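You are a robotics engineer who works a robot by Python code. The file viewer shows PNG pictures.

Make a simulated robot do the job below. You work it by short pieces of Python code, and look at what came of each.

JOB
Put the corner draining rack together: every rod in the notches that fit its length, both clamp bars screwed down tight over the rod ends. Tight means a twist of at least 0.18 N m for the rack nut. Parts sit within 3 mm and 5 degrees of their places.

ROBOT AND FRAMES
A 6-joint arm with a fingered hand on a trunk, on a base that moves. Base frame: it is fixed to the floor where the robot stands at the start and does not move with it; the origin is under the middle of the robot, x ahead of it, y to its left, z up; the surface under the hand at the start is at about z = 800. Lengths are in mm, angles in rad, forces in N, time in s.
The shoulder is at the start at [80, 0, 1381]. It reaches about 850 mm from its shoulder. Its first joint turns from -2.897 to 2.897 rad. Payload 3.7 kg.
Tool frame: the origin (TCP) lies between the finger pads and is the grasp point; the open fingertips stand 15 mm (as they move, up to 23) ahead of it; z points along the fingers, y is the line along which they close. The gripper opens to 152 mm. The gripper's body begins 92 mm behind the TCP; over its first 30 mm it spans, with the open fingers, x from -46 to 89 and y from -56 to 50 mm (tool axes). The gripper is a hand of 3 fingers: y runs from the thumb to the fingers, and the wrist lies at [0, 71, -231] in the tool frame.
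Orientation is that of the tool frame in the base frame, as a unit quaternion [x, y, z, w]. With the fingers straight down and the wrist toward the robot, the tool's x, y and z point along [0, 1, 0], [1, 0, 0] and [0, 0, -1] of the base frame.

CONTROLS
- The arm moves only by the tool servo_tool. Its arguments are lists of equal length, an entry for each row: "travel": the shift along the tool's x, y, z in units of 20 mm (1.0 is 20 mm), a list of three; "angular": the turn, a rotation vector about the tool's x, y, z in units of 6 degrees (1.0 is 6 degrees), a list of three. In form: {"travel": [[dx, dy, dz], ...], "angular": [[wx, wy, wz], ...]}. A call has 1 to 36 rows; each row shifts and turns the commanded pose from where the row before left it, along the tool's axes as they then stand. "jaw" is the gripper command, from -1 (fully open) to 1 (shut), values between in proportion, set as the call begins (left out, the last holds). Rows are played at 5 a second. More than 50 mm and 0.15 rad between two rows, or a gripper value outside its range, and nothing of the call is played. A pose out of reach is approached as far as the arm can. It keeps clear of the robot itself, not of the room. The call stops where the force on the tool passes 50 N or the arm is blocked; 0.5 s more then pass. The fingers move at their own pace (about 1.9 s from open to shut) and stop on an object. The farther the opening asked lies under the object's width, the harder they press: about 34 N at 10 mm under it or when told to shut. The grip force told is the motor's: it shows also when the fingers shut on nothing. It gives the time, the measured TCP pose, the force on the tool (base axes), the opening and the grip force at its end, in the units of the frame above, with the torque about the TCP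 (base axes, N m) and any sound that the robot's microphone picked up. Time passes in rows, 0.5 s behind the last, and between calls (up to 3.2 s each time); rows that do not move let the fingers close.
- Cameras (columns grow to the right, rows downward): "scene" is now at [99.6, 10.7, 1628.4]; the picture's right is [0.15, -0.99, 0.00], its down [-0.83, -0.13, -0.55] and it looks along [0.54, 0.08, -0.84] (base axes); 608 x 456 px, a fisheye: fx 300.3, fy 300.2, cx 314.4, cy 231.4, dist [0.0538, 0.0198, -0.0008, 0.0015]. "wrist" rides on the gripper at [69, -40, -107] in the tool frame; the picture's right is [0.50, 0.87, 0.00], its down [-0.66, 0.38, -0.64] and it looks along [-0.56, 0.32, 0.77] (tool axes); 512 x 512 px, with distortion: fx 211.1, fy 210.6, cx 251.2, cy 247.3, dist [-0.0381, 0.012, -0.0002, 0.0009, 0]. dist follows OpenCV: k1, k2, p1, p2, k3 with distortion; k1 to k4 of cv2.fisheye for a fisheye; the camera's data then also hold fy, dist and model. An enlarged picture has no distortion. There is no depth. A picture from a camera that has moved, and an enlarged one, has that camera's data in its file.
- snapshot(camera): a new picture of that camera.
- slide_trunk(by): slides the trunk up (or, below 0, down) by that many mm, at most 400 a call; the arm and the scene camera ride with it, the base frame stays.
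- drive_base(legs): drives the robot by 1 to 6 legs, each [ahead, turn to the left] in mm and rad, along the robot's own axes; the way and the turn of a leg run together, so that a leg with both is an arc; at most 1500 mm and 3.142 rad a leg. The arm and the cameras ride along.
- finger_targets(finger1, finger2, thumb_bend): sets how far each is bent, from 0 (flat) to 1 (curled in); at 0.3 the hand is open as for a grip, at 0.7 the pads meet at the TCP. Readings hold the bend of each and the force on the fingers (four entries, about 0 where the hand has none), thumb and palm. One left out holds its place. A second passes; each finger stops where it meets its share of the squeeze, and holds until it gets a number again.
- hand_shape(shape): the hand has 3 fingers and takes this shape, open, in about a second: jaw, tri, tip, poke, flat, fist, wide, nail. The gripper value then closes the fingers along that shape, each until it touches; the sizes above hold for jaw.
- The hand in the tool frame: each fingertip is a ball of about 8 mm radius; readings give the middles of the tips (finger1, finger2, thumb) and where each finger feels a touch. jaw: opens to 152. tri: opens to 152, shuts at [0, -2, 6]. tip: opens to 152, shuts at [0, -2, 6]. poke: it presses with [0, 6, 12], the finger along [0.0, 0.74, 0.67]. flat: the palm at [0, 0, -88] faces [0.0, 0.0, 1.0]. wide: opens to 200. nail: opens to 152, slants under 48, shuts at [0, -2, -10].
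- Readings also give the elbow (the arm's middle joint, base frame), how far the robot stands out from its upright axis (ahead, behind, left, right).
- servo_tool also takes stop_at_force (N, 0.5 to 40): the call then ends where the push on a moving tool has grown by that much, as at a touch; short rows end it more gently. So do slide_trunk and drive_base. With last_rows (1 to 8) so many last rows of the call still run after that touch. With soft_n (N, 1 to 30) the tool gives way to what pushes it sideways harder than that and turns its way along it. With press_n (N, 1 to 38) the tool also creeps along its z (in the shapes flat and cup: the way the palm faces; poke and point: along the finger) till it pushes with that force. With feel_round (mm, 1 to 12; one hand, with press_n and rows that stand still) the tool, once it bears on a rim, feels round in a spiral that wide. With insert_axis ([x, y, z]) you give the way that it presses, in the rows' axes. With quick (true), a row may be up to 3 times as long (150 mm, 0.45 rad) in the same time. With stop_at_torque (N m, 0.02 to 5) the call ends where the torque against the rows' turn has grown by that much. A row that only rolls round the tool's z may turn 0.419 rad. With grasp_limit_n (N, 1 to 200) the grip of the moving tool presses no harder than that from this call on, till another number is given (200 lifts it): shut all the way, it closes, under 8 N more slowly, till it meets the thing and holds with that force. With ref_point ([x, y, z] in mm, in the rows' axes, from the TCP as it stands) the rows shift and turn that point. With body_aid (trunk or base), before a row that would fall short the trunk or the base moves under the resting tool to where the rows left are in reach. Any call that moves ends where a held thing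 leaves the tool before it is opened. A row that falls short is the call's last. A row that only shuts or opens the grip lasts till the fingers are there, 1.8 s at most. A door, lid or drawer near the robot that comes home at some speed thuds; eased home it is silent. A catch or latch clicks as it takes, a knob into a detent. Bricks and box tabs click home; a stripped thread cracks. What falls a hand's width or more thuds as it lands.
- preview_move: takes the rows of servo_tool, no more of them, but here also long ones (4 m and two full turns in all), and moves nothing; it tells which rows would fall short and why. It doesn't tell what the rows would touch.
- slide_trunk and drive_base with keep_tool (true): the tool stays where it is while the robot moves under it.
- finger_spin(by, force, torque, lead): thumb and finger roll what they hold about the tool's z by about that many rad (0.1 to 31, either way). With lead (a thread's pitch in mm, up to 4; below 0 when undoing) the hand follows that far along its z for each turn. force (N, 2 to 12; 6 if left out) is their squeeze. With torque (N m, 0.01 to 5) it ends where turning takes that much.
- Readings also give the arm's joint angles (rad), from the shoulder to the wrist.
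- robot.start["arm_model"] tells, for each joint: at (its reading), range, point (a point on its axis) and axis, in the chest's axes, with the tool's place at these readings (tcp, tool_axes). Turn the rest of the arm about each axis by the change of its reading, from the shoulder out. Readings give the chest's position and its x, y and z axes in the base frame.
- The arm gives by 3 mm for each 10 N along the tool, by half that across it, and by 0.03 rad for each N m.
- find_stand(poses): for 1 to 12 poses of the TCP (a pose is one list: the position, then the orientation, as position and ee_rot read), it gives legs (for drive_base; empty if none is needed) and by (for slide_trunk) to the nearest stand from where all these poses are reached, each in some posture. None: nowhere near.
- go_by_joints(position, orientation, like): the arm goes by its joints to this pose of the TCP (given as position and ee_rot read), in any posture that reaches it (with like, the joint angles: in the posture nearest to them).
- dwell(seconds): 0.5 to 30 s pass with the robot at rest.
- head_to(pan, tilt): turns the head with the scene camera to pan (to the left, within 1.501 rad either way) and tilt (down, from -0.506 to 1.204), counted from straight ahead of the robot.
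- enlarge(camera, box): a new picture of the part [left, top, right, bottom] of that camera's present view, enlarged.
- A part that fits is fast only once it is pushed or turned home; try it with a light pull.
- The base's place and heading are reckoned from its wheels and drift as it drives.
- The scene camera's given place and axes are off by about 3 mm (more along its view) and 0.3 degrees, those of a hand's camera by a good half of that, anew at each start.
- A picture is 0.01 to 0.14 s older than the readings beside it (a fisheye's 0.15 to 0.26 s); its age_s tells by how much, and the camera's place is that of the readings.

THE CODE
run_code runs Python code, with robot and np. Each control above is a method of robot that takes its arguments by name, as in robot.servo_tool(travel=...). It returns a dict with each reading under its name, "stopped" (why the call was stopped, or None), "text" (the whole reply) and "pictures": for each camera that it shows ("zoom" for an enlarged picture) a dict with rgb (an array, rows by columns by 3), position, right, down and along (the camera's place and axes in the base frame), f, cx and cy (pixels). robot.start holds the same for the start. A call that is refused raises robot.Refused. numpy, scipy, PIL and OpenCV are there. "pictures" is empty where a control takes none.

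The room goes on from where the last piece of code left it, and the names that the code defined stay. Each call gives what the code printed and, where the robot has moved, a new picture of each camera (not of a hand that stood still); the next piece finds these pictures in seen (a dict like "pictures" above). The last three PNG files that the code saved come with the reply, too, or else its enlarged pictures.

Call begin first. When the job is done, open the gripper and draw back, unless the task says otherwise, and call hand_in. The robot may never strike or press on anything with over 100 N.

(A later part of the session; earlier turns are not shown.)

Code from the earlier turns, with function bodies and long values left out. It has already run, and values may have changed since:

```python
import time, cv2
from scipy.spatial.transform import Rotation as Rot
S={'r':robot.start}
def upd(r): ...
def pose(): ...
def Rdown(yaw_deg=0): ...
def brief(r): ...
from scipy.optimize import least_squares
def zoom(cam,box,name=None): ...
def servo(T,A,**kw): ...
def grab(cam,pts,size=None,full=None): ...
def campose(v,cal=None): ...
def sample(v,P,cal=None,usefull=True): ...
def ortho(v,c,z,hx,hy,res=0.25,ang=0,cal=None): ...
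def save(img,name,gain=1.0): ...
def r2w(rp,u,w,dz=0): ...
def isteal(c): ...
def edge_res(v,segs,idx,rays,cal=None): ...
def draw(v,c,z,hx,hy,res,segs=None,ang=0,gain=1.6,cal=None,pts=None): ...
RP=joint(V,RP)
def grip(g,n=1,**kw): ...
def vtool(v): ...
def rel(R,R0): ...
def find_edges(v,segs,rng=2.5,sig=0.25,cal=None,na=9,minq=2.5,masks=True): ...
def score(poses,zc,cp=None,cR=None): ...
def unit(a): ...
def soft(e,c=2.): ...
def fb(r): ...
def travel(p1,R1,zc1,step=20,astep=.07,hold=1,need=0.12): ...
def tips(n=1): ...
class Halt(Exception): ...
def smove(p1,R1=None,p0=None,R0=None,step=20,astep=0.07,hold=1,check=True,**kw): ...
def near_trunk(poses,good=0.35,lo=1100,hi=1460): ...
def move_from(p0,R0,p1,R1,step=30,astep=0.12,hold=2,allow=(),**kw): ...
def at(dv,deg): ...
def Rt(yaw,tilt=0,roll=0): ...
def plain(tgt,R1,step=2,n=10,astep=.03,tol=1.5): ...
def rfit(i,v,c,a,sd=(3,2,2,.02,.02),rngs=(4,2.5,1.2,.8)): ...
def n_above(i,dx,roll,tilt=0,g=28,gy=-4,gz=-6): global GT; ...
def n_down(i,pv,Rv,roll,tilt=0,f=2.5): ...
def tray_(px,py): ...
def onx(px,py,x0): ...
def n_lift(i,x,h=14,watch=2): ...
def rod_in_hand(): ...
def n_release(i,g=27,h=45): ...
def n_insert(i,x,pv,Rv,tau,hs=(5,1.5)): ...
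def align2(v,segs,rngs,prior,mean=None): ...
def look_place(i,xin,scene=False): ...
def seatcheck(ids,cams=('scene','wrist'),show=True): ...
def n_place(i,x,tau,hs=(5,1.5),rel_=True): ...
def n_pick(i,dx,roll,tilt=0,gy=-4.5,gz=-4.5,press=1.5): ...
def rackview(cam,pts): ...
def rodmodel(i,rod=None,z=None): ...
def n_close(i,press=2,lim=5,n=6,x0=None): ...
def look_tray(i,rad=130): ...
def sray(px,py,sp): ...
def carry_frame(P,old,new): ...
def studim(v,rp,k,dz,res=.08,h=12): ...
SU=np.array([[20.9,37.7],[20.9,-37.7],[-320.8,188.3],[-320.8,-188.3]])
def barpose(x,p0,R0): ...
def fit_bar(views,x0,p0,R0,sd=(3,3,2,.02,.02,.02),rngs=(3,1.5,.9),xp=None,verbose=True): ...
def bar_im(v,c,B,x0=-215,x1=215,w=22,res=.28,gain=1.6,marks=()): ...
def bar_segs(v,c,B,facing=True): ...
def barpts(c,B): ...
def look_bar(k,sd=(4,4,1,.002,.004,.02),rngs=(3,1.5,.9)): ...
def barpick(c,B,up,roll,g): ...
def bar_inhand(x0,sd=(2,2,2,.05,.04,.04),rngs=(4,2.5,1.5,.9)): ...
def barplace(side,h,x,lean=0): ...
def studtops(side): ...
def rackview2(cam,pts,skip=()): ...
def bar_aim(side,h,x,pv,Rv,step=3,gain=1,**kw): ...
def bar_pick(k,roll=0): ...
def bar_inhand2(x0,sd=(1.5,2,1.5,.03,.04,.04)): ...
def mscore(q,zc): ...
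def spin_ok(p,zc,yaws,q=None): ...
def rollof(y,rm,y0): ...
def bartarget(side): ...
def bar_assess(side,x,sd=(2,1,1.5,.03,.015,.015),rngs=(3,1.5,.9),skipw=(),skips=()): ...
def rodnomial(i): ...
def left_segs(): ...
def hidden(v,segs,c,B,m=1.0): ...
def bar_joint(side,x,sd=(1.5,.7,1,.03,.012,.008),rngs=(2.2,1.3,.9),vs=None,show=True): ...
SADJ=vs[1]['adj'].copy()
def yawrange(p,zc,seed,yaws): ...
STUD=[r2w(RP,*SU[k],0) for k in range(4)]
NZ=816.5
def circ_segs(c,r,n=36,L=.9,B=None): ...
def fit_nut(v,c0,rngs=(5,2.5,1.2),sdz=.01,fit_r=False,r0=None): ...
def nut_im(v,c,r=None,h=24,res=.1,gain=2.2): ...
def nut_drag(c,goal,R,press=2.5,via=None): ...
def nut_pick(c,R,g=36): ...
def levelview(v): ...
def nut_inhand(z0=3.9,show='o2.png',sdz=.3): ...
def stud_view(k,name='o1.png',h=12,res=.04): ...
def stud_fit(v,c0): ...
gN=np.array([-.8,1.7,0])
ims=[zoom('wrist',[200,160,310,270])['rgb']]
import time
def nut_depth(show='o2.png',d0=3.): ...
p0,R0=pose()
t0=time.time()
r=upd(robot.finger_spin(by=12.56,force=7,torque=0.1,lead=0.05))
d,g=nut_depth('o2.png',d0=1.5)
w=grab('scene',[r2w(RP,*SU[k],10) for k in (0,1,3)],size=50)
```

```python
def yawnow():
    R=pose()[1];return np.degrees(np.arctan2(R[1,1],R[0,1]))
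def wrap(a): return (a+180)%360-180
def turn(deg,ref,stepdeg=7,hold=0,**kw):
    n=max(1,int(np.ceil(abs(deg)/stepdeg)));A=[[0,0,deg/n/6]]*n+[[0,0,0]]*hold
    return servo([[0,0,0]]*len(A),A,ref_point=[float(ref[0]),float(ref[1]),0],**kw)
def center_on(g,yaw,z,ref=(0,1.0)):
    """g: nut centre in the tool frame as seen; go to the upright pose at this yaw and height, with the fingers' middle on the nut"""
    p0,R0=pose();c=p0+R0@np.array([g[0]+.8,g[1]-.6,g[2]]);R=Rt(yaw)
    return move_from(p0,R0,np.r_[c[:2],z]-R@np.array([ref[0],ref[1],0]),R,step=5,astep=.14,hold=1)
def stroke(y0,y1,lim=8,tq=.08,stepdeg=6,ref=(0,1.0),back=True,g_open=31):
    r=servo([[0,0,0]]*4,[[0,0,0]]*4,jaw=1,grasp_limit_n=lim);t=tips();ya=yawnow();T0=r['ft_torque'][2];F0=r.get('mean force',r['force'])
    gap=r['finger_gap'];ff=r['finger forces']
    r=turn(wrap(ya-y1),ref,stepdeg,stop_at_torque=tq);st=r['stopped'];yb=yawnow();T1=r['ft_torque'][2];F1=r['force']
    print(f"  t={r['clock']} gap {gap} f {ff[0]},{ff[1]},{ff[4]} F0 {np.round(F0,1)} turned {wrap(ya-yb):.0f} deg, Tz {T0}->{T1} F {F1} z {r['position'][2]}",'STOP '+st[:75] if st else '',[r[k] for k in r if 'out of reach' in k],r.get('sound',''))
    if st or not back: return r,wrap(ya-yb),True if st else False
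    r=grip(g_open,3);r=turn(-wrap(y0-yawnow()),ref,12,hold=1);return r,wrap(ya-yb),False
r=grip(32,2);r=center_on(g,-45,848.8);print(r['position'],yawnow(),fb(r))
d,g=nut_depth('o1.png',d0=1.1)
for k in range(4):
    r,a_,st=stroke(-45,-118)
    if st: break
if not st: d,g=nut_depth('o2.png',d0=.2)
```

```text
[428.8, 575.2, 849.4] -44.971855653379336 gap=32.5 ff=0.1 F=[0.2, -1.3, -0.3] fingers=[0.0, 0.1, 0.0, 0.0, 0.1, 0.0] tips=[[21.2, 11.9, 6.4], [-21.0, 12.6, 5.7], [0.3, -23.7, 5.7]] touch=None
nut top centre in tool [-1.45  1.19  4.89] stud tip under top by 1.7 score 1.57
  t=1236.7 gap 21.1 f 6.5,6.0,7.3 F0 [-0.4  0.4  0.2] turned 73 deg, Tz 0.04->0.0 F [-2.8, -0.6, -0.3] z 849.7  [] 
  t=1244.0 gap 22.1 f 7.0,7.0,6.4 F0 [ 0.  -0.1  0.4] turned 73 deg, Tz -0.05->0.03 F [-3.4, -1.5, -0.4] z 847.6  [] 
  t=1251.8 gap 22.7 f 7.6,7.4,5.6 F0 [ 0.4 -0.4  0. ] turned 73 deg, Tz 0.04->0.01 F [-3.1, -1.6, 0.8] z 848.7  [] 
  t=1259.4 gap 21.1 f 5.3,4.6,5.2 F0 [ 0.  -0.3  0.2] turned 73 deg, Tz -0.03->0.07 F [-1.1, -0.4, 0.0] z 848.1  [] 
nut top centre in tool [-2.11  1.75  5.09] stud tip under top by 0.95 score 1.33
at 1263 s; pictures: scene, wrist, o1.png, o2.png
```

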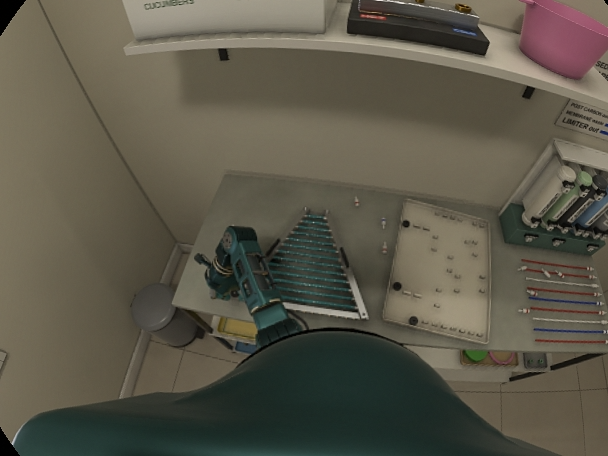

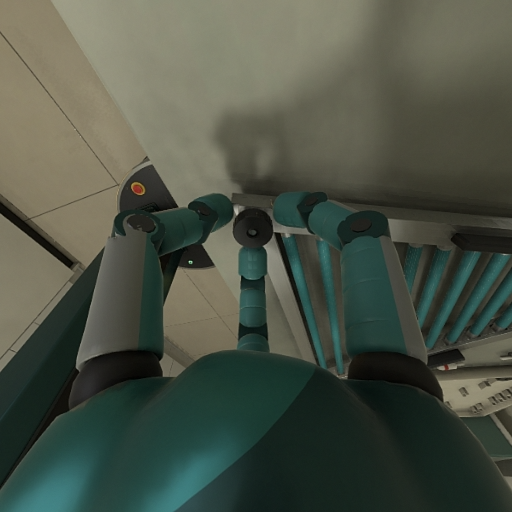

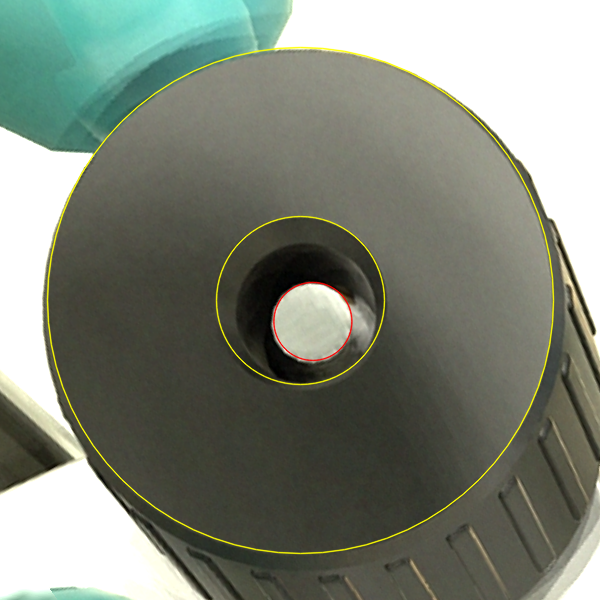

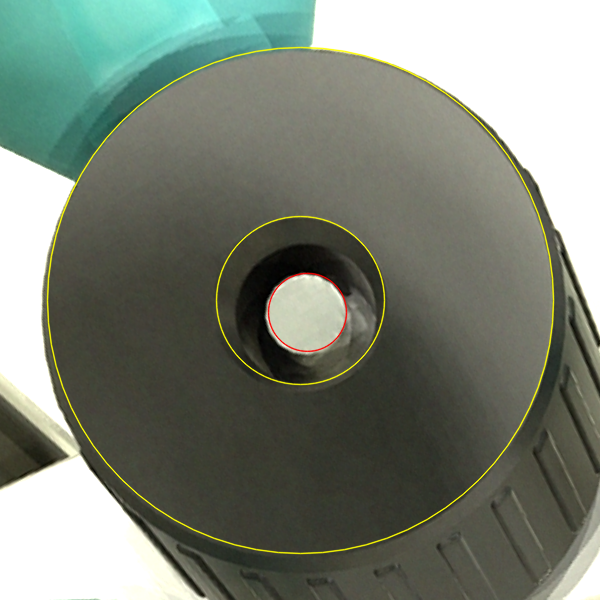

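```python
for k in range(8):
    r,a_,st=stroke(-45,-118)
    if st: break
print(r['text'])
r2=upd(robot.dwell(seconds=1));print(r2['ft_torque'],r2['mean force'])
r=grip(32,3);d,g=nut_depth('o2.png',d0=.2)
```

```text
t=1267.3 gap 22.0 f 7.2,7.0,7.2 F0 [-0.1 -0.  -0. ] turned 73 deg, Tz -0.03->0.04 F [-3.6, -1.0, 0.9] z 848.8  [] 
  t=1274.7 gap 21.2 f 4.6,5.2,5.4 F0 [-0.2  0.2  0.3] turned 73 deg, Tz 0.04->0.02 F [-0.5, -0.3, 0.5] z 848.2  [] 
  t=1282.8 gap 20.8 f 4.6,5.7,5.2 F0 [-0.4 -0.2  0.1] turned 73 deg, Tz 0.01->0.01 F [-1.6, -1.3, 0.3] z 847.9  [] 
  t=1290.4 gap 24.5 f 5.4,4.5,4.4 F0 [ 0.2 -0.2  0.2] turned 73 deg, Tz -0.02->0.0 F [-0.9, -1.3, -0.3] z 848.1  [] 
  t=1297.9 gap 20.2 f 6.1,5.2,5.8 F0 [-0.1  0.1  0.2] turned 73 deg, Tz 0.02->0.11 F [-2.3, 1.1, -0.3] z 848.4  [] 
  t=1304.4 gap 19.5 f 5.7,5.4,5.4 F0 [ 0.1 -0.   0.1] turned 14 deg, Tz -0.04->0.02 F [0.1, 1.2, 0.1] z 847.9 STOP stopped in row 4: the torque grew by the amount asked; the commanded pose i [] 
clock: 1304.4
position: [428.9, 575.0, 847.9]
ee_rot: [0.964, 0.266, -0.004, 0.001]
force: [0.1, 1.2, 0.1]
ft_torque: [0.01, 0.01, 0.02]
finger_gap: 19.5
finger_force: 8.0
shape: tip
bend: [0.64, 0.65, 0.65]
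finger forces: [7.8, 7.3, 0.0, 0.0, 7.5, 0.1]
fingertips: [[16.7, 9.1, 6.0], [-16.6, 9.1, 6.3], [-0.1, -18.4, 5.5]]
touch: [[10.6, 6.4, 5.5], [-11.0, 5.8, 6.3], [-0.2, -11.7, 5.8]]
joint angles: [-0.597, 0.321, 0.0, 1.347, 0.695, -1.58, 1.723]
elbow: [256.1, 355.1, 1091.1]
joints allow a turn about the tool's z of: [1.047, -0.873]
trunk travel left (down, up): [-762.0, 78.0]
robot x, y, heading: [61.5, 265.4, 0.053]
stands out: [473.0, 268.0, 386.0, 304.0]
chest position: [64.1, 265.8, 1400.2]
chest axes: [[0.9986, 0.0523, -0.0002], [-0.0523, 0.9986, -0.0002], [0.0002, 0.0002, 1.0]]
head pan, tilt: [0.15, 0.99]
stops so far: 1
stopped in row 4: the torque grew by the amount asked; the commanded pose is now the measured one
[0.03, -0.04, 0.02] [-0.29, 0.89, 0.03]
nut top centre in tool [0.14 0.98 4.59] stud tip under top by -0.45 score 1.6
at 1307 s; pictures: scene, wrist, o2.png
```

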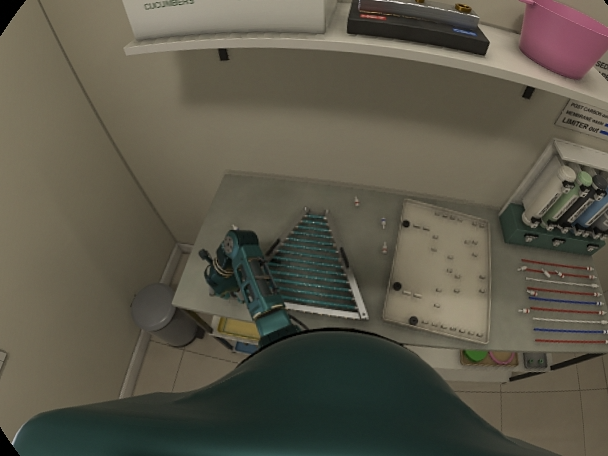

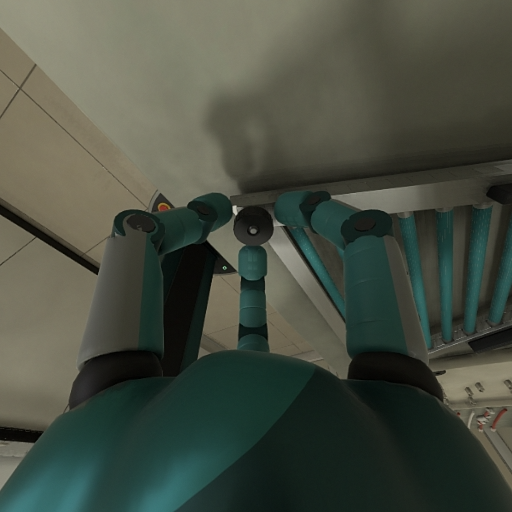

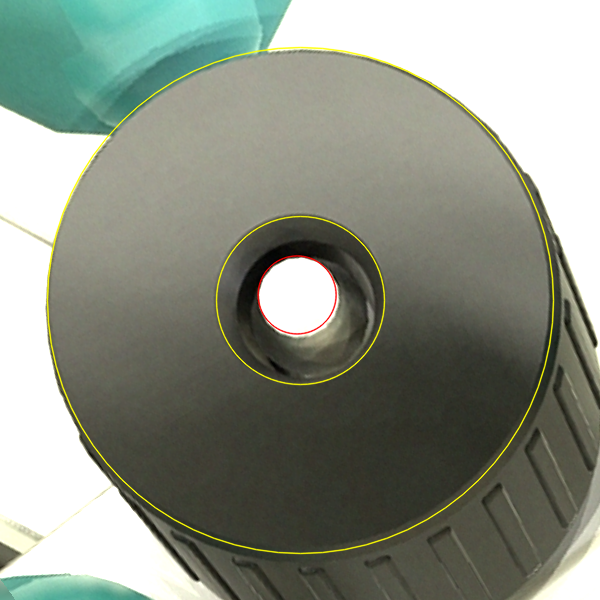

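```python
def nut_leave():
    r=grip(34,2);p0,R0=pose();r=move_from(p0,R0,p0+[0,0,14],R0,step=3,hold=0,stop_at_force=3);return smove(np.r_[p0[:2],895],R0,step=12)
def nut_find(c0,R,z=862,zc=None):
    p=np.r_[c0[:2],z]
    if zc is None: zc,s=near_trunk([(p+[0,0,28],R),(p-[0,0,42],R)],good=.3);print('trunk',zc,s)
    assert pose()[0][2]>858
    r=travel(np.r_[c0[:2],890],R,zc,step=28,astep=.1);r=grip(64,3);r=smove(p,R,step=12,hold=2)
    v=grab('wrist',[np.r_[c0[:2],NZ]],size=90);c,rr,q=fit_nut(v,np.r_[c0[:2],NZ],r0=12.75);print('nut at',c,q);save(nut_im(v,c,rr,h=45,res=.14),'o1.png');assert q[1]>=8;return c
nut_leave()
R=Rt(-140);c=nut_find(np.array([559.5,108.5]),R)
r=nut_drag(c,[622,80],R,via=[[585,102]])
c=nut_find(np.array([622,80.]),R)
r=nut_pick(c,R);xn=nut_inhand(z0=3.0)
```

```text
trunk 1400.2 0.4739983016240614
nut at [559.47 107.1  816.5 ] (20, 19)
[[9.1, 4.5, 6.1], [-9.2, 5.7, 6.2], [-0.3, -10.8, 6.6]]
STOP stopped in row 6: the force on the tool changed by as much as was aske [559.8, 107.5, 834.9]
touch [559.8, 107.5, 834.9] gap=3.1 ff=0.0 F=[0.0, 0.8, 0.9] fingers=[0.0, 0.1, 0.0, 0.1, 0.1, 0.0] tips=[[9.1, 4.5, 6.1], [-9.2, 5.7, 6.2], [0.2, -10.6, 6.5]] touch=None
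None [622.4, 80.5, 834.3] gap=5.4 ff=0.1 F=[0.2, 0.0, 1.0] fingers=[0.1, 0.7, 0.0, 0.0, 0.0, 0.0] tips=[[9.1, 4.5, 6.1], [-9.2, 5.7, 6.2], [-0.7, -11.2, 6.3]] touch=[None, [-9.9, 0.8, 15.8], None]
trunk 1400.2 0.33358068909168787
nut at [620.38  81.56 816.5 ] (5, 4)
Traceback (most recent call last):
  File "code190", line 12, in <module>
    c=nut_find(np.array([622,80.]),R)
  File "code190", line 8, in nut_find
    v=grab('wrist',[np.r_[c0[:2],NZ]],size=90);c,rr,q=fit_nut(v,np.r_[c0[:2],NZ],r0=12.75);print('nut at',c,q);save(nut_im(v,c,rr,h=45,res=.14),'o1.png');assert q[1]>=8;return c
                                                                                                                                                                 ^^^^^^^
AssertionError
at 1334 s; pictures: scene, wrist, o1.png
```

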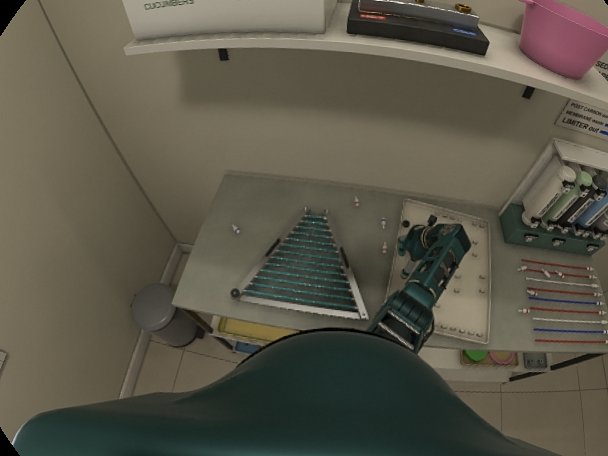

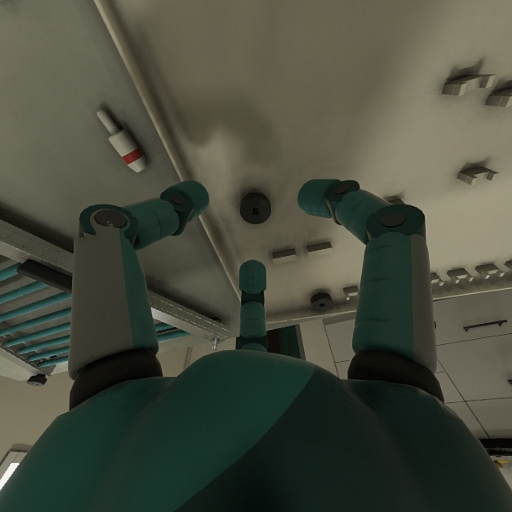

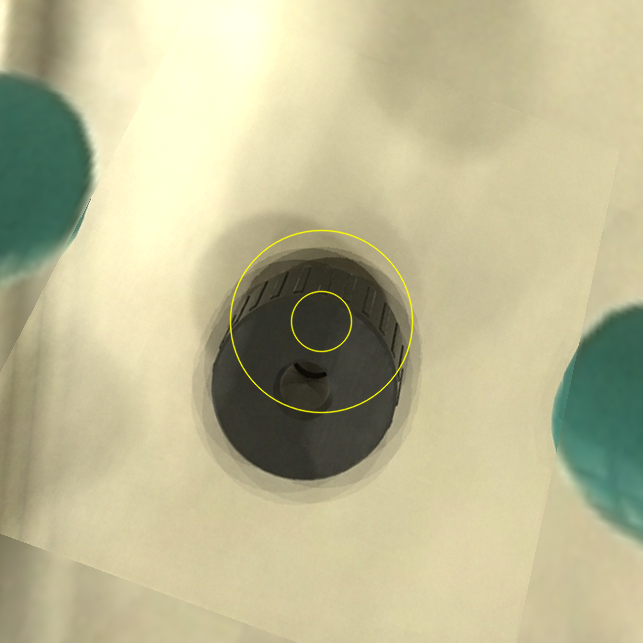

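```python
def nut_coarse(v,c0,h=40):
    res=.5;im=ortho(v,c0,NZ,h,h,res);g=im.mean(-1);dark=((g<.55*np.median(g))&~isteal(im)).astype(np.float32)
    k=np.zeros((53,53),np.float32);cv2.circle(k,(26,26),25,1,-1);s=cv2.filter2D(dark,-1,k/k.sum());i,j=np.unravel_index(s.argmax(),s.shape)
    m=s>s.max()-.02;ii,jj=np.nonzero(m);c=np.array([c0[0]+h-ii.mean()*res,c0[1]+h-jj.mean()*res,NZ]);cam=campose(v)[0]
    return c-np.r_[(cam-c)[:2]*5/(cam[2]-NZ),0]
def nut_find(c0,R,z=862,zc=None):
    p=np.r_[c0[:2],z]
    if np.linalg.norm(pose()[0][:2]-p[:2])>30 or np.linalg.norm(rel(pose()[1],R))>5:
        if zc is None: zc,s=near_trunk([(p+[0,0,28],R),(p-[0,0,42],R)],good=.3);print('trunk',zc,s)
        if pose()[0][2]<880: smove(np.r_[pose()[0][:2],890],step=12)
        r=travel(np.r_[c0[:2],890],R,zc,step=28,astep=.1)
    r=grip(64,4);r=smove(p,R,step=12,hold=2)
    v=grab('wrist',[np.r_[c0[:2],NZ]],size=110);c,rr,q=fit_nut(v,nut_coarse(v,c0[:2]),r0=12.75);print('nut at',c,q);save(nut_im(v,c,rr,h=45,res=.14),'o1.png');assert q[1]>=8;return c
def to_stud(k,yaw,yaws,zc=None,z=893):
    p0,R0=pose();smove(np.r_[p0[:2],900],step=12)
    p=np.r_[STUD[k][:2],z];R=Rt(yaw)
    if zc is None: zc,s=near_trunk([(p,R)]+[(p-[0,0,45],Rt(y)) for y in yaws],good=.3,hi=1470);print('trunk',zc,s)
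    r=travel(p+[0,0,8],R,zc,step=22);r=smove(p,R,step=6,hold=3);print(brief(r),r["joints allow a turn about the tool's z of"])
    return stud_view(k)
c=nut_find(np.array([611,84.]),R)
r=nut_pick(c,R);xn=nut_inhand(z0=3.0)
v,cs=to_stud(3,-130,(-90,-130,-172))
```

```text
nut at [612.51  82.98 816.5 ] (19, 19)
nut [611.51  83.28 816.5 ] (19, 18) in tool [ 0.62  1.65 30.33]
STOP stopped in row 7: the force on the tool changed by as much as was aske [613.0, 80.5, 818.7]
down [613.0, 80.5, 818.7] gap=36.2 ff=0.0 F=[-0.1, 0.2, 1.7] fingers=[0.0, 0.0, 0.0, 0.1, 0.8, 0.1] tips=[[23.0, 12.7, 6.7], [-23.5, 13.3, 5.8], [-0.1, -25.4, 5.7]] touch=[None, None, [-2.5, -28.1, 15.4]]
shut [612.8, 80.7, 818.3] gap=23.0 ff=8.0 F=[0.05, 0.33, 0.64] fingers=[6.9, 6.7, 0.1, 0.1, 6.8, 0.0] tips=[[16.5, 9.3, 5.2], [-16.8, 9.8, 5.2], [0.0, -16.7, 4.8]] touch=[[10.7, 6.2, 5.3], [-11.8, 7.0, 5.3], [0.2, -12.5, 4.7]]
up [611.4, 81.5, 844.1] gap=23.0 ff=7.6 F=[0.2, 0.42, 0.18] fingers=[6.9, 6.6, 0.0, 0.0, 6.8, 0.1] tips=[[16.5, 9.3, 5.2], [-16.8, 9.8, 5.2], [0.0, -16.7, 4.8]] touch=[[11.0, 6.0, 4.5], [-12.0, 7.0, 5.1], [0.0, -12.3, 4.8]]
nut in hand [-1.44  2.11  2.96] [-2.45  1.16] 27 22
trunk 1460.0 0.19785074178340034
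t=1353.4 pos=[444.9, 201.5, 893.1] q=[0.941, -0.34, 0.0, 0.002] F=[-0.1, -0.2, 0.2] T=[0.02, 0.01, 0.03] gap=22.4 ff=7.9 stop=None [0.873, -0.698]
at 1353 s; pictures: scene, wrist, o3.png, o2.png, o1.png
```

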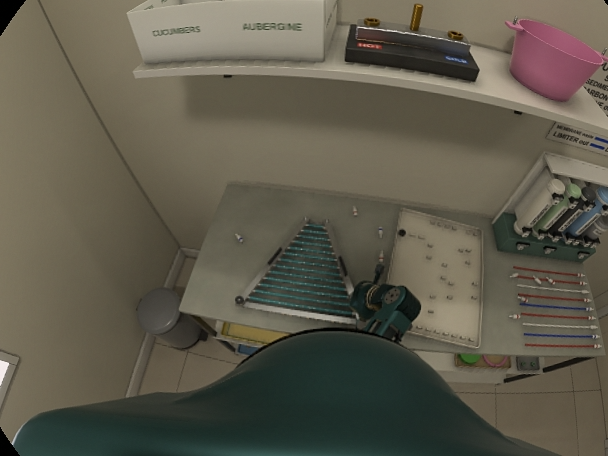

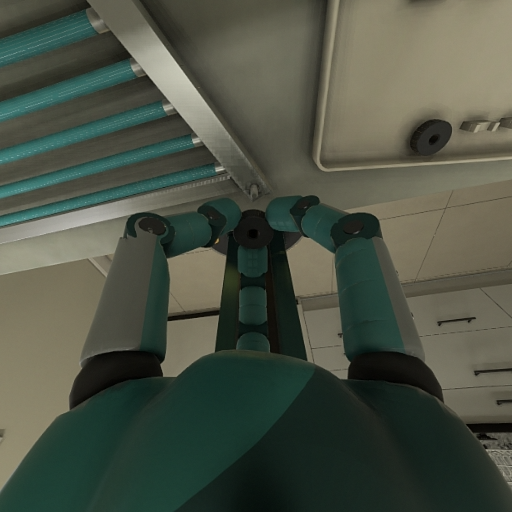

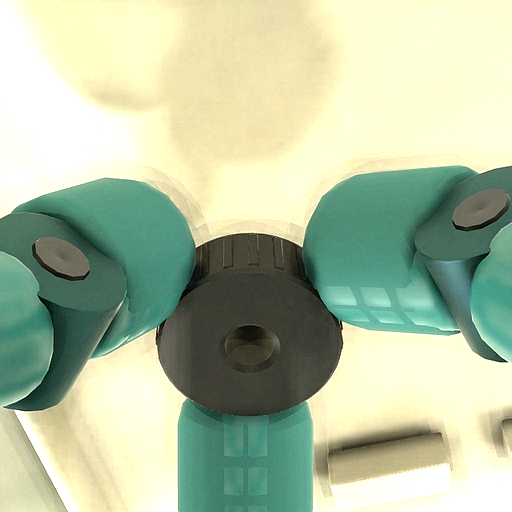

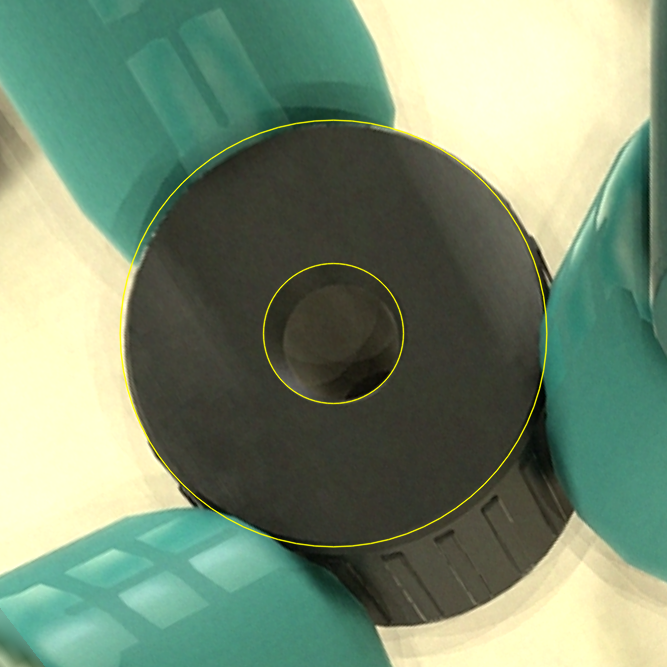

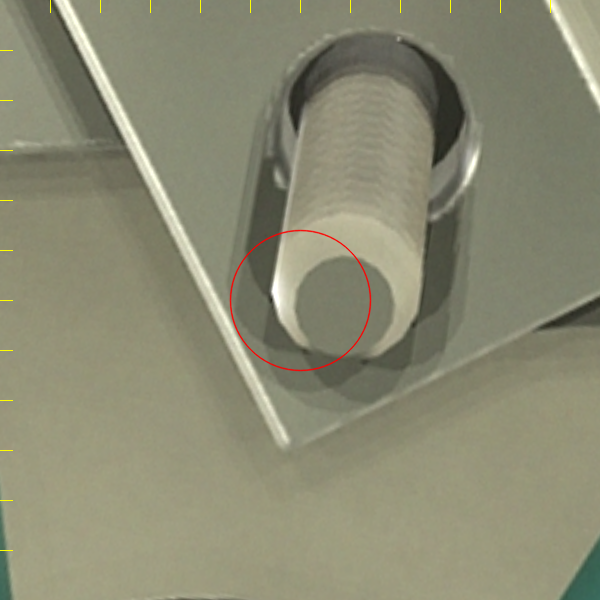

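```python
def nut_on(v,st,yaw):
    pv,Rv=vtool(v);R=Rt(yaw);tg=np.r_[st[:2],866]-R@gN
    r=move_from(pv,Rv,tg,R,step=4,hold=3);print(tg,r['position'])
    r=move_from(tg,R,tg-[0,0,18],R,step=1,hold=3,stop_at_force=2);print(r['position'],r['force'],fb(r))
    save(zoom('wrist',[200,160,310,270])['rgb'],'o3.png',3)
    if r['position'][2]>853.5: raise Halt('stopped high')
    r=servo([[0,0,0]]*5,[[0,0,0]]*5,press_n=2.5);print(r['position'],r.get('mean force'));return r
def run_down(y0,y1,n,z=848.8,tq=.08):
    for k in range(n):
        r,a_,st=stroke(y0,y1,tq=tq)
        if st: return True
        if k%4==3 or abs(r['position'][2]-z)>1.6:
            d,g=nut_depth('o2.png',d0=DEPTH[0]);DEPTH[0]=d
            if np.hypot(g[0]+.8,g[1]-1.6)>1.3 or abs(S['r']['position'][2]-z)>1.3: center_on(g,y0,z)
    return False
r=nut_on(v,cs+[-.2,-1.8,0],-130)
r=turn(42,(0,1),6,hold=2,stop_at_torque=.1);print(r['position'],r['ft_torque'],r['force'],r['stopped'],yawnow())
r=grip(31,3);r=turn(-wrap(-92-yawnow()),(0,1),12,hold=1);print(yawnow(),r['position'],fb(r))
d,g=nut_depth('o2.png',d0=3.8);DEPTH=[d]
```

```text
[446.93 200.5  866.  ] [448.4, 200.4, 863.8]
STOP stopped in row 15: the force on the tool changed by as much as was ask [447.8, 199.7, 851.6]
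[447.8, 199.7, 851.6] [-0.3, -0.5, -1.4] gap=21.6 ff=8.1 F=[-0.3, -0.5, -1.4] fingers=[6.5, 6.9, 0.0, 0.0, 6.8, 0.0] tips=[[15.2, 8.4, 5.8], [-17.7, 10.5, 6.2], [-0.3, -17.1, 6.3]] touch=[[10.5, 5.6, 5.2], [-11.6, 6.9, 5.6], [0.2, -11.4, 6.4]]
[447.5, 199.3, 850.8] [-0.67, -0.14, 2.14]
[447.5, 199.1, 850.7] [0.0, 0.01, 0.06] [0.5, -2.6, 3.1] None -171.97347214555245
-92.17709215125168 [448.5, 199.4, 847.7] gap=32.3 ff=0.0 F=[0.4, -0.2, 0.7] fingers=[0.1, 0.0, 0.0, 0.1, 0.1, 0.1] tips=[[20.8, 12.3, 6.4], [-20.1, 12.0, 6.0], [0.1, -24.0, 6.0]] touch=None
nut top centre in tool [-0.38  1.95  0.49] stud tip under top by 3.3 score 0.56
at 1367 s; pictures: scene, wrist, o3.png, o2.png
```

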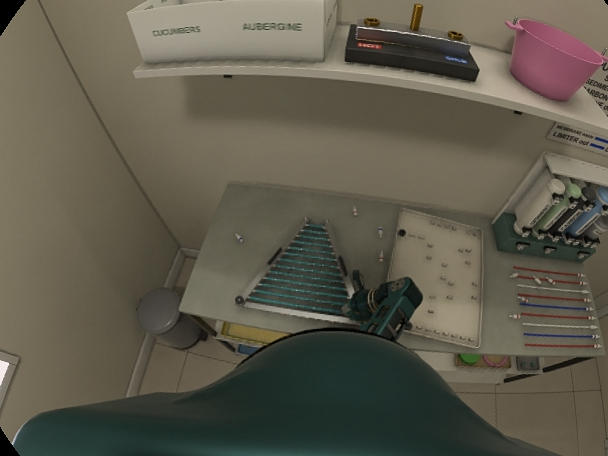

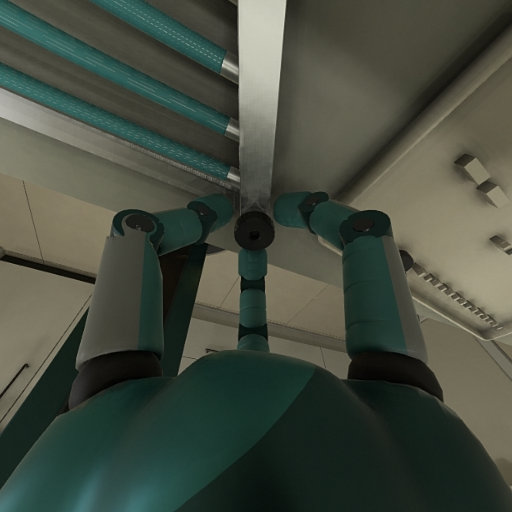

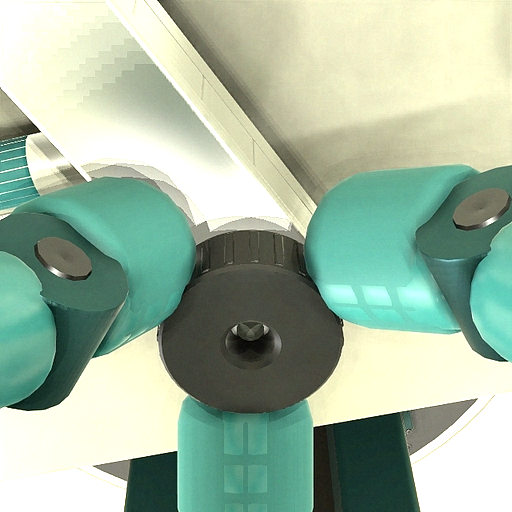

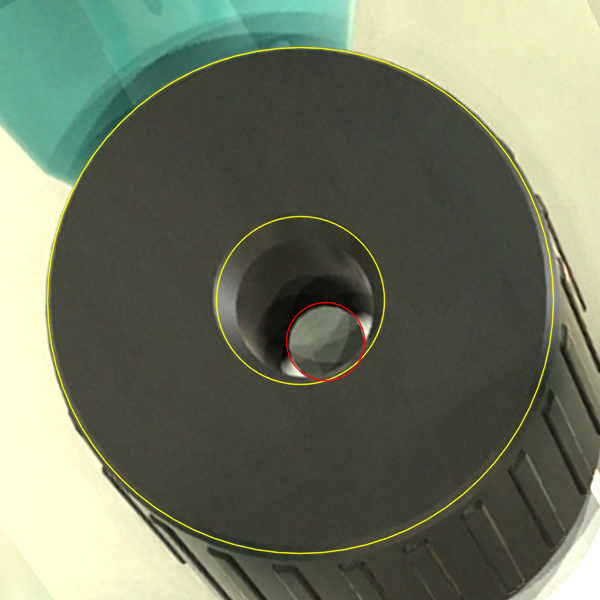

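```python
r=center_on(g,-92,849.2)
t0=time.time();done=run_down(-92,-172,12,z=849);print(done,time.time()-t0)
```

```text
t=1372.4 gap 21.6 f 3.9,4.9,5.7 F0 [0.3 0.  0.2] turned 79 deg, Tz 0.08->0.04 F [-3.7, -1.8, -0.1] z 850.7  [] 
nut top centre in tool [-2.88  1.49  4.09] stud tip under top by 3.85 score 0.47
  t=1380.8 gap 22.5 f 4.7,4.2,4.8 F0 [-0.1 -0.2  0.3] turned 80 deg, Tz -0.04->0.04 F [-0.6, 1.0, -0.4] z 848.8  [] 
  t=1389.1 gap 20.6 f 5.2,5.5,4.9 F0 [-0.2 -0.1  0. ] turned 80 deg, Tz 0.04->0.06 F [0.1, 3.3, 0.8] z 849.4  [] 
nut top centre in tool [1.23 0.33 0.14] stud tip under top by 2.95 score 0.57
  t=1397.6 gap 21.4 f 4.8,6.2,6.0 F0 [-0.1  0.4  0.1] turned 80 deg, Tz 0.01->0.03 F [-0.5, -3.2, -0.4] z 850.3  [] 
nut top centre in tool [-3.24  3.27  4.94] stud tip under top by 2.7 score 0.56
  t=1406.2 gap 22.3 f 6.1,6.8,6.5 F0 [-0.3 -0.2  0.3] turned 80 deg, Tz 0.0->0.01 F [-0.3, 1.8, 0.4] z 848.0  [] 
  t=1414.1 gap 22.6 f 4.7,4.6,5.1 F0 [-0.1  0.2  0.2] turned 80 deg, Tz 0.0->0.04 F [-0.8, 3.6, -0.4] z 847.9  [] 
  t=1421.8 gap 23.2 f 4.8,4.5,4.7 F0 [-0.4  0.1  0.1] turned 80 deg, Tz -0.02->-0.01 F [-0.2, 2.5, 0.0] z 847.4  [] 
  t=1429.7 gap 21.8 f 4.6,4.3,5.1 F0 [-0.2  0.2  0.1] turned 80 deg, Tz 0.02->0.02 F [-2.2, 2.2, -1.4] z 847.8  [] 
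nut top centre in tool [0.76 0.86 2.39] stud tip under top by 2.2 score 0.76
  t=1439.2 gap 22.9 f 6.8,6.9,6.6 F0 [ 0.1  0.2 -0.1] turned 80 deg, Tz -0.02->0.01 F [0.1, -0.9, 0.8] z 847.3  [] 
  t=1448.7 gap 21.3 f 5.3,4.9,4.7 F0 [ 0.1 -0.2  0.1] turned 79 deg, Tz -0.02->0.04 F [-2.2, -0.5, 0.2] z 848.2  [] 
  t=1456.7 gap 21.1 f 5.3,5.9,4.7 F0 [-0.1  0.   0.1] turned 80 deg, Tz -0.03->0.01 F [-0.3, -0.9, 0.3] z 849.1  [] 
  t=1464.5 gap 23.3 f 6.7,6.8,6.2 F0 [-0.1 -0.   0.3] turned 80 deg, Tz -0.04->0.02 F [-2.2, -0.9, -0.1] z 848.9  [] 
nut top centre in tool [-0.65  1.92  3.99] stud tip under top by 1.3 score 0.9
False 143.13379740715027
at 1468 s; pictures: scene, wrist, o2.png
```

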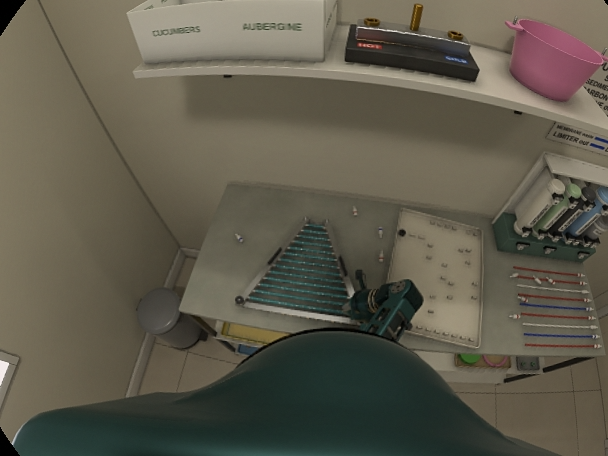

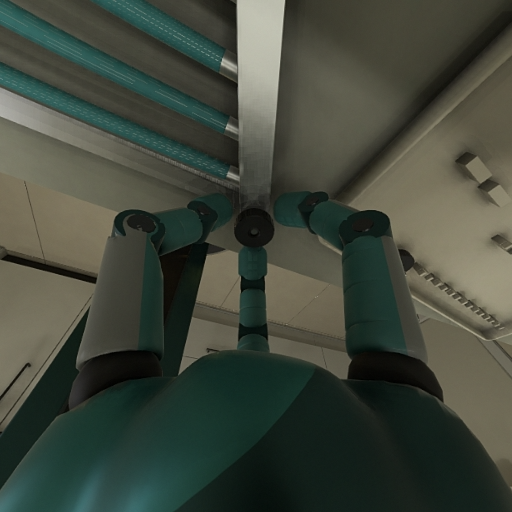

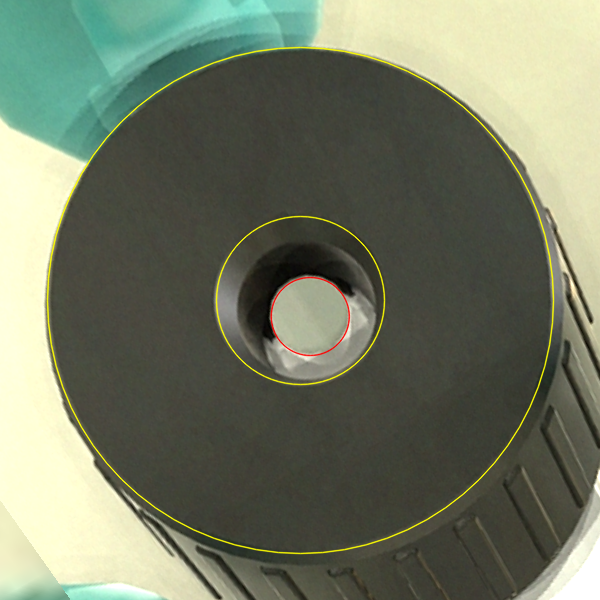

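```python
import inspect
print(run_down(-92,-172,12,z=849))
print(nut_depth('o2.png',d0=0))
```

```text
t=1472.5 gap 21.3 f 4.4,5.4,5.3 F0 [-0.3  0.   0.2] turned 80 deg, Tz 0.0->0.04 F [-0.8, 0.0, 0.6] z 848.5  [] 
  t=1480.4 gap 20.9 f 5.6,5.9,5.0 F0 [-0.2 -0.3  0.1] turned 80 deg, Tz -0.01->0.05 F [-1.1, 0.0, 0.8] z 848.5  [] 
  t=1488.5 gap 22.0 f 4.7,5.4,3.7 F0 [-0.3 -0.5  0.2] turned 80 deg, Tz 0.02->0.02 F [-2.6, -0.7, 0.2] z 849.9  [] 
  t=1496.9 gap 21.4 f 5.5,5.8,5.3 F0 [-0.5  0.4 -0. ] turned 80 deg, Tz 0.02->0.03 F [-1.0, -0.3, -0.3] z 848.6  [] 
nut top centre in tool [-0.94  1.82  4.79] stud tip under top by 0.35 score 1.01
  t=1505.4 gap 20.9 f 6.1,6.0,5.3 F0 [-0.3 -0.4  0. ] turned 80 deg, Tz 0.02->0.04 F [0.4, 0.3, 1.2] z 849.1  [] 
  t=1513.5 gap 21.8 f 6.8,7.2,6.3 F0 [-0.2 -0.1  0.2] turned 80 deg, Tz 0.01->0.03 F [-0.3, -0.8, -0.3] z 849.1  [] 
  t=1521.9 gap 20.2 f 6.0,5.7,4.5 F0 [-0.1 -0.2 -0.1] turned 48 deg, Tz -0.01->0.08 F [-0.4, -0.2, 0.6] z 849.8 STOP stopped in row 10: the torque grew by the amount asked; the commanded pose  [] 
True
nut top centre in tool [-2.04  2.73  6.39] stud tip under top by -0.05 score 1.02
(np.float64(-0.05000000000001403), array([-2.04,  2.73,  6.39]))
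at 1522 s; pictures: scene, wrist, o2.png
```

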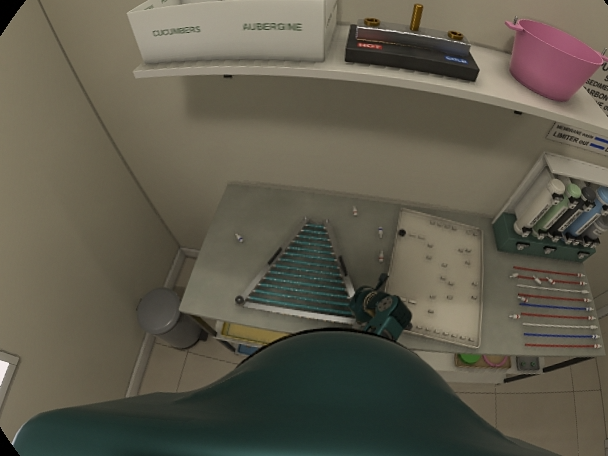

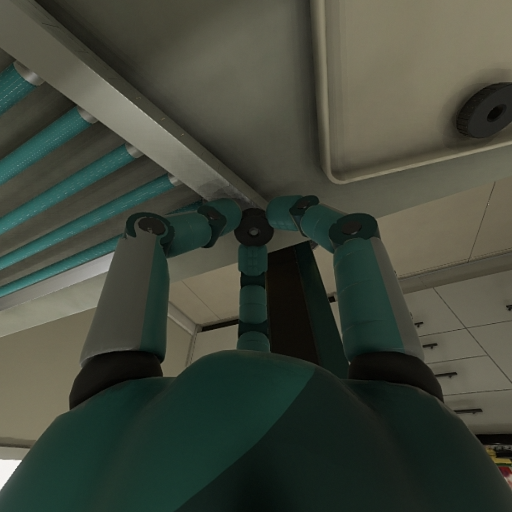

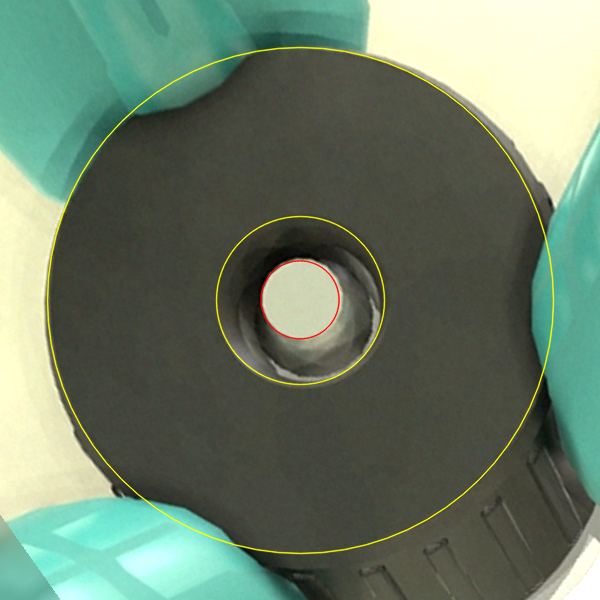

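```python
r=nut_leave();print(brief(r))
save(zoom('scene',[370,190,500,360])['rgb'],'o1.png')
```

```text
t=1525.8 pos=[448.8, 198.0, 896.0] q=[0.903, -0.429, -0.004, 0.0] F=[0.2, -1.1, 0.7] T=[0.02, -0.01, 0.01] gap=33.1 ff=0.1 stop=None
at 1526 s; pictures: scene, wrist, o1.png
```

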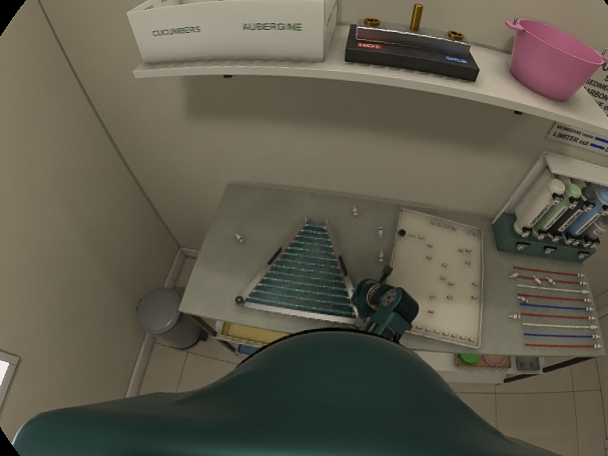

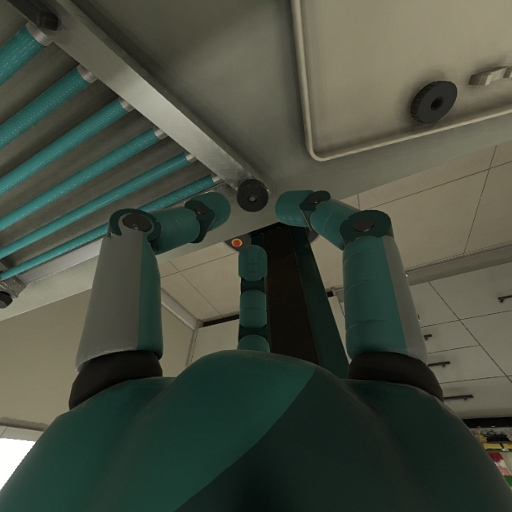

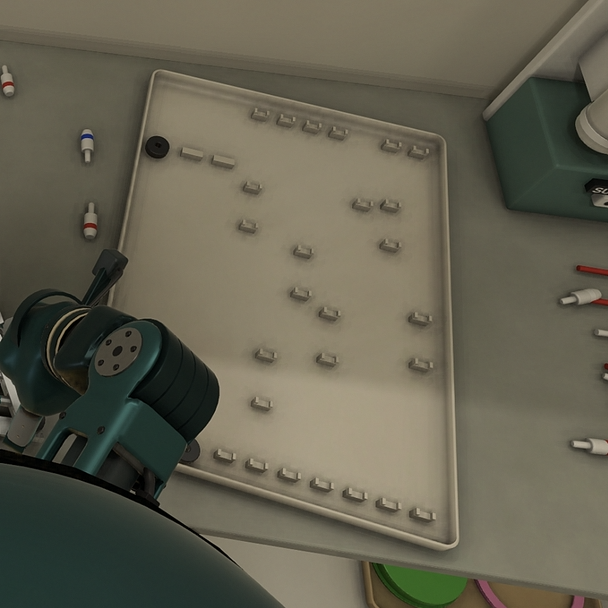

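```python
def Rlean(yaw,lean,az):
    # fingers lean by 'lean' deg toward the azimuth az (deg)
    a=np.radians(az);ax=np.array([np.sin(a),-np.cos(a),0])
    return Rot.from_rotvec(ax*np.radians(lean)).as_matrix()@Rdown(yaw)
print(Rlean(0,10,0)[:,2])
import time;t0=time.time()
for lean in (0,6,10,14):
  for yaw in (-200,-180,-160,-140,-120,-90):
    R=Rlean(yaw,lean,-14)
    print(lean,yaw,[round(score([(np.array([801,91,822.]),R),(np.array([801,91,870.]),R),(np.array([680,85,822.]),R)],z),2) for z in (1100,1140,1180,1220,1260)])
print(time.time()-t0)
```

```text
[ 0.17  0.   -0.98]
0 -200 [np.float64(-0.16), np.float64(-0.15), np.float64(-0.15), np.float64(-0.16), np.float64(-0.19)]
0 -180 [np.float64(-0.03), np.float64(-0.04), np.float64(-0.07), np.float64(-0.1), np.float64(-0.15)]
0 -160 [np.float64(-0.07), np.float64(-0.08), np.float64(-0.11), np.float64(-0.14), np.float64(-0.18)]
0 -140 [np.float64(-0.13), np.float64(-0.14), np.float64(-0.16), np.float64(-0.2), np.float64(-0.24)]
0 -120 [np.float64(-0.2), np.float64(-0.21), np.float64(-0.24), np.float64(-0.27), np.float64(-0.31)]
0 -90 [np.float64(-0.31), np.float64(-0.33), np.float64(-0.35), np.float64(-0.38), np.float64(-0.42)]
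6 -200 [np.float64(-0.15), np.float64(-0.14), np.float64(-0.12), np.float64(-0.11), np.float64(-0.13)]
6 -180 [np.float64(0.35), np.float64(0.33), np.float64(0.21), np.float64(-0.03), np.float64(-0.08)]
6 -160 [np.float64(0.24), np.float64(-0.01), np.float64(-0.03), np.float64(-0.07), np.float64(-0.12)]
6 -140 [np.float64(-0.05), np.float64(-0.07), np.float64(-0.09), np.float64(-0.13), np.float64(-0.17)]
6 -120 [np.float64(-0.12), np.float64(-0.14), np.float64(-0.17), np.float64(-0.2), np.float64(-0.24)]
6 -90 [np.float64(-0.24), np.float64(-0.25), np.float64(-0.28), np.float64(-0.31), np.float64(-0.35)]
10 -200 [np.float64(-0.18), np.float64(-0.17), np.float64(-0.13), np.float64(-0.1), np.float64(-0.1)]
10 -180 [np.float64(0.36), np.float64(0.38), np.float64(0.39), np.float64(0.26), np.float64(-0.04)]
10 -160 [np.float64(0.39), np.float64(0.36), np.float64(0.26), np.float64(-0.02), np.float64(-0.07)]
10 -140 [np.float64(-0.0), np.float64(-0.02), np.float64(-0.05), np.float64(-0.08), np.float64(-0.13)]
10 -120 [np.float64(-0.08), np.float64(-0.09), np.float64(-0.12), np.float64(-0.15), np.float64(-0.2)]
10 -90 [np.float64(-0.19), np.float64(-0.2), np.float64(-0.23), np.float64(-0.26), np.float64(-0.3)]
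14 -200 [np.float64(-0.18), np.float64(-0.17), np.float64(-0.15), np.float64(-0.13), np.float64(-0.08)]
14 -180 [np.float64(0.36), np.float64(0.38), np.float64(0.41), np.float64(0.39), np.float64(0.2)]
14 -160 [np.float64(0.43), np.float64(0.47), np.float64(0.41), np.float64(0.28), np.float64(-0.03)]
14 -140 [np.float64(0.3), np.float64(0.32), np.float64(0.13), np.float64(-0.04), np.float64(-0.09)]
14 -120 [np.float64(-0.03), np.float64(-0.04), np.float64(-0.07), np.float64(-0.11), np.float64(-0.16)]
14 -90 [np.float64(-0.14), np.float64(-0.15), np.float64(-0.18), np.float64(-0.21), np.float64(-0.26)]
8.442247152328491
at 1526 s; pictures: none, as the robot has not moved
```

```python
print(S['r']['chest position'],pose()[0],yawnow())
smove(np.r_[pose()[0][:2],905],step=12)
r=travel([600,120,905],Rt(-170),1300,step=24);print(brief(r))
RL=Rlean(-176,7,-14)
r=travel([700,95,900],RL,1140,step=20);print(brief(r))
r=grip(64,4)
r=smove([795,92,880],RL,step=14,hold=3);print(brief(r),r['elbow'])
v=grab('wrist',[[801,91,NZ],[760,91,NZ],[720,91,NZ],[783,50,NZ]],size=130)
c,rr,q=fit_nut(v,nut_coarse(v,[801,91]),r0=12.75);print(c,q)
save(draw(v,[760,85],NZ,90,70,.25,pts=[c]),'o1.png')
```

```text
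[63.8, 267.0, 1458.0] [448.8 198.  896. ] -140.82249041672
t=1532.4 pos=[600.2, 120.6, 904.9] q=[0.767, -0.642, 0.0, -0.002] F=[0.5, 0.0, 0.2] T=[0.0, -0.02, 0.04] gap=33.1 ff=0.0 stop=None
t=1538.3 pos=[700.1, 94.7, 899.9] q=[0.731, -0.68, 0.053, -0.032] F=[-0.5, -0.2, 0.1] T=[0.0, -0.03, 0.01] gap=33.1 ff=0.1 stop=None
t=1542.4 pos=[794.2, 92.5, 879.0] q=[0.731, -0.679, 0.052, -0.027] F=[-0.2, -0.8, -0.7] T=[-0.02, 0.02, -0.02] gap=63.2 ff=0.1 stop=None [451.9, 171.8, 1031.2]
[802.28  90.05 816.5 ] (20, 18)
at 1542 s; pictures: scene, wrist, o1.png
```

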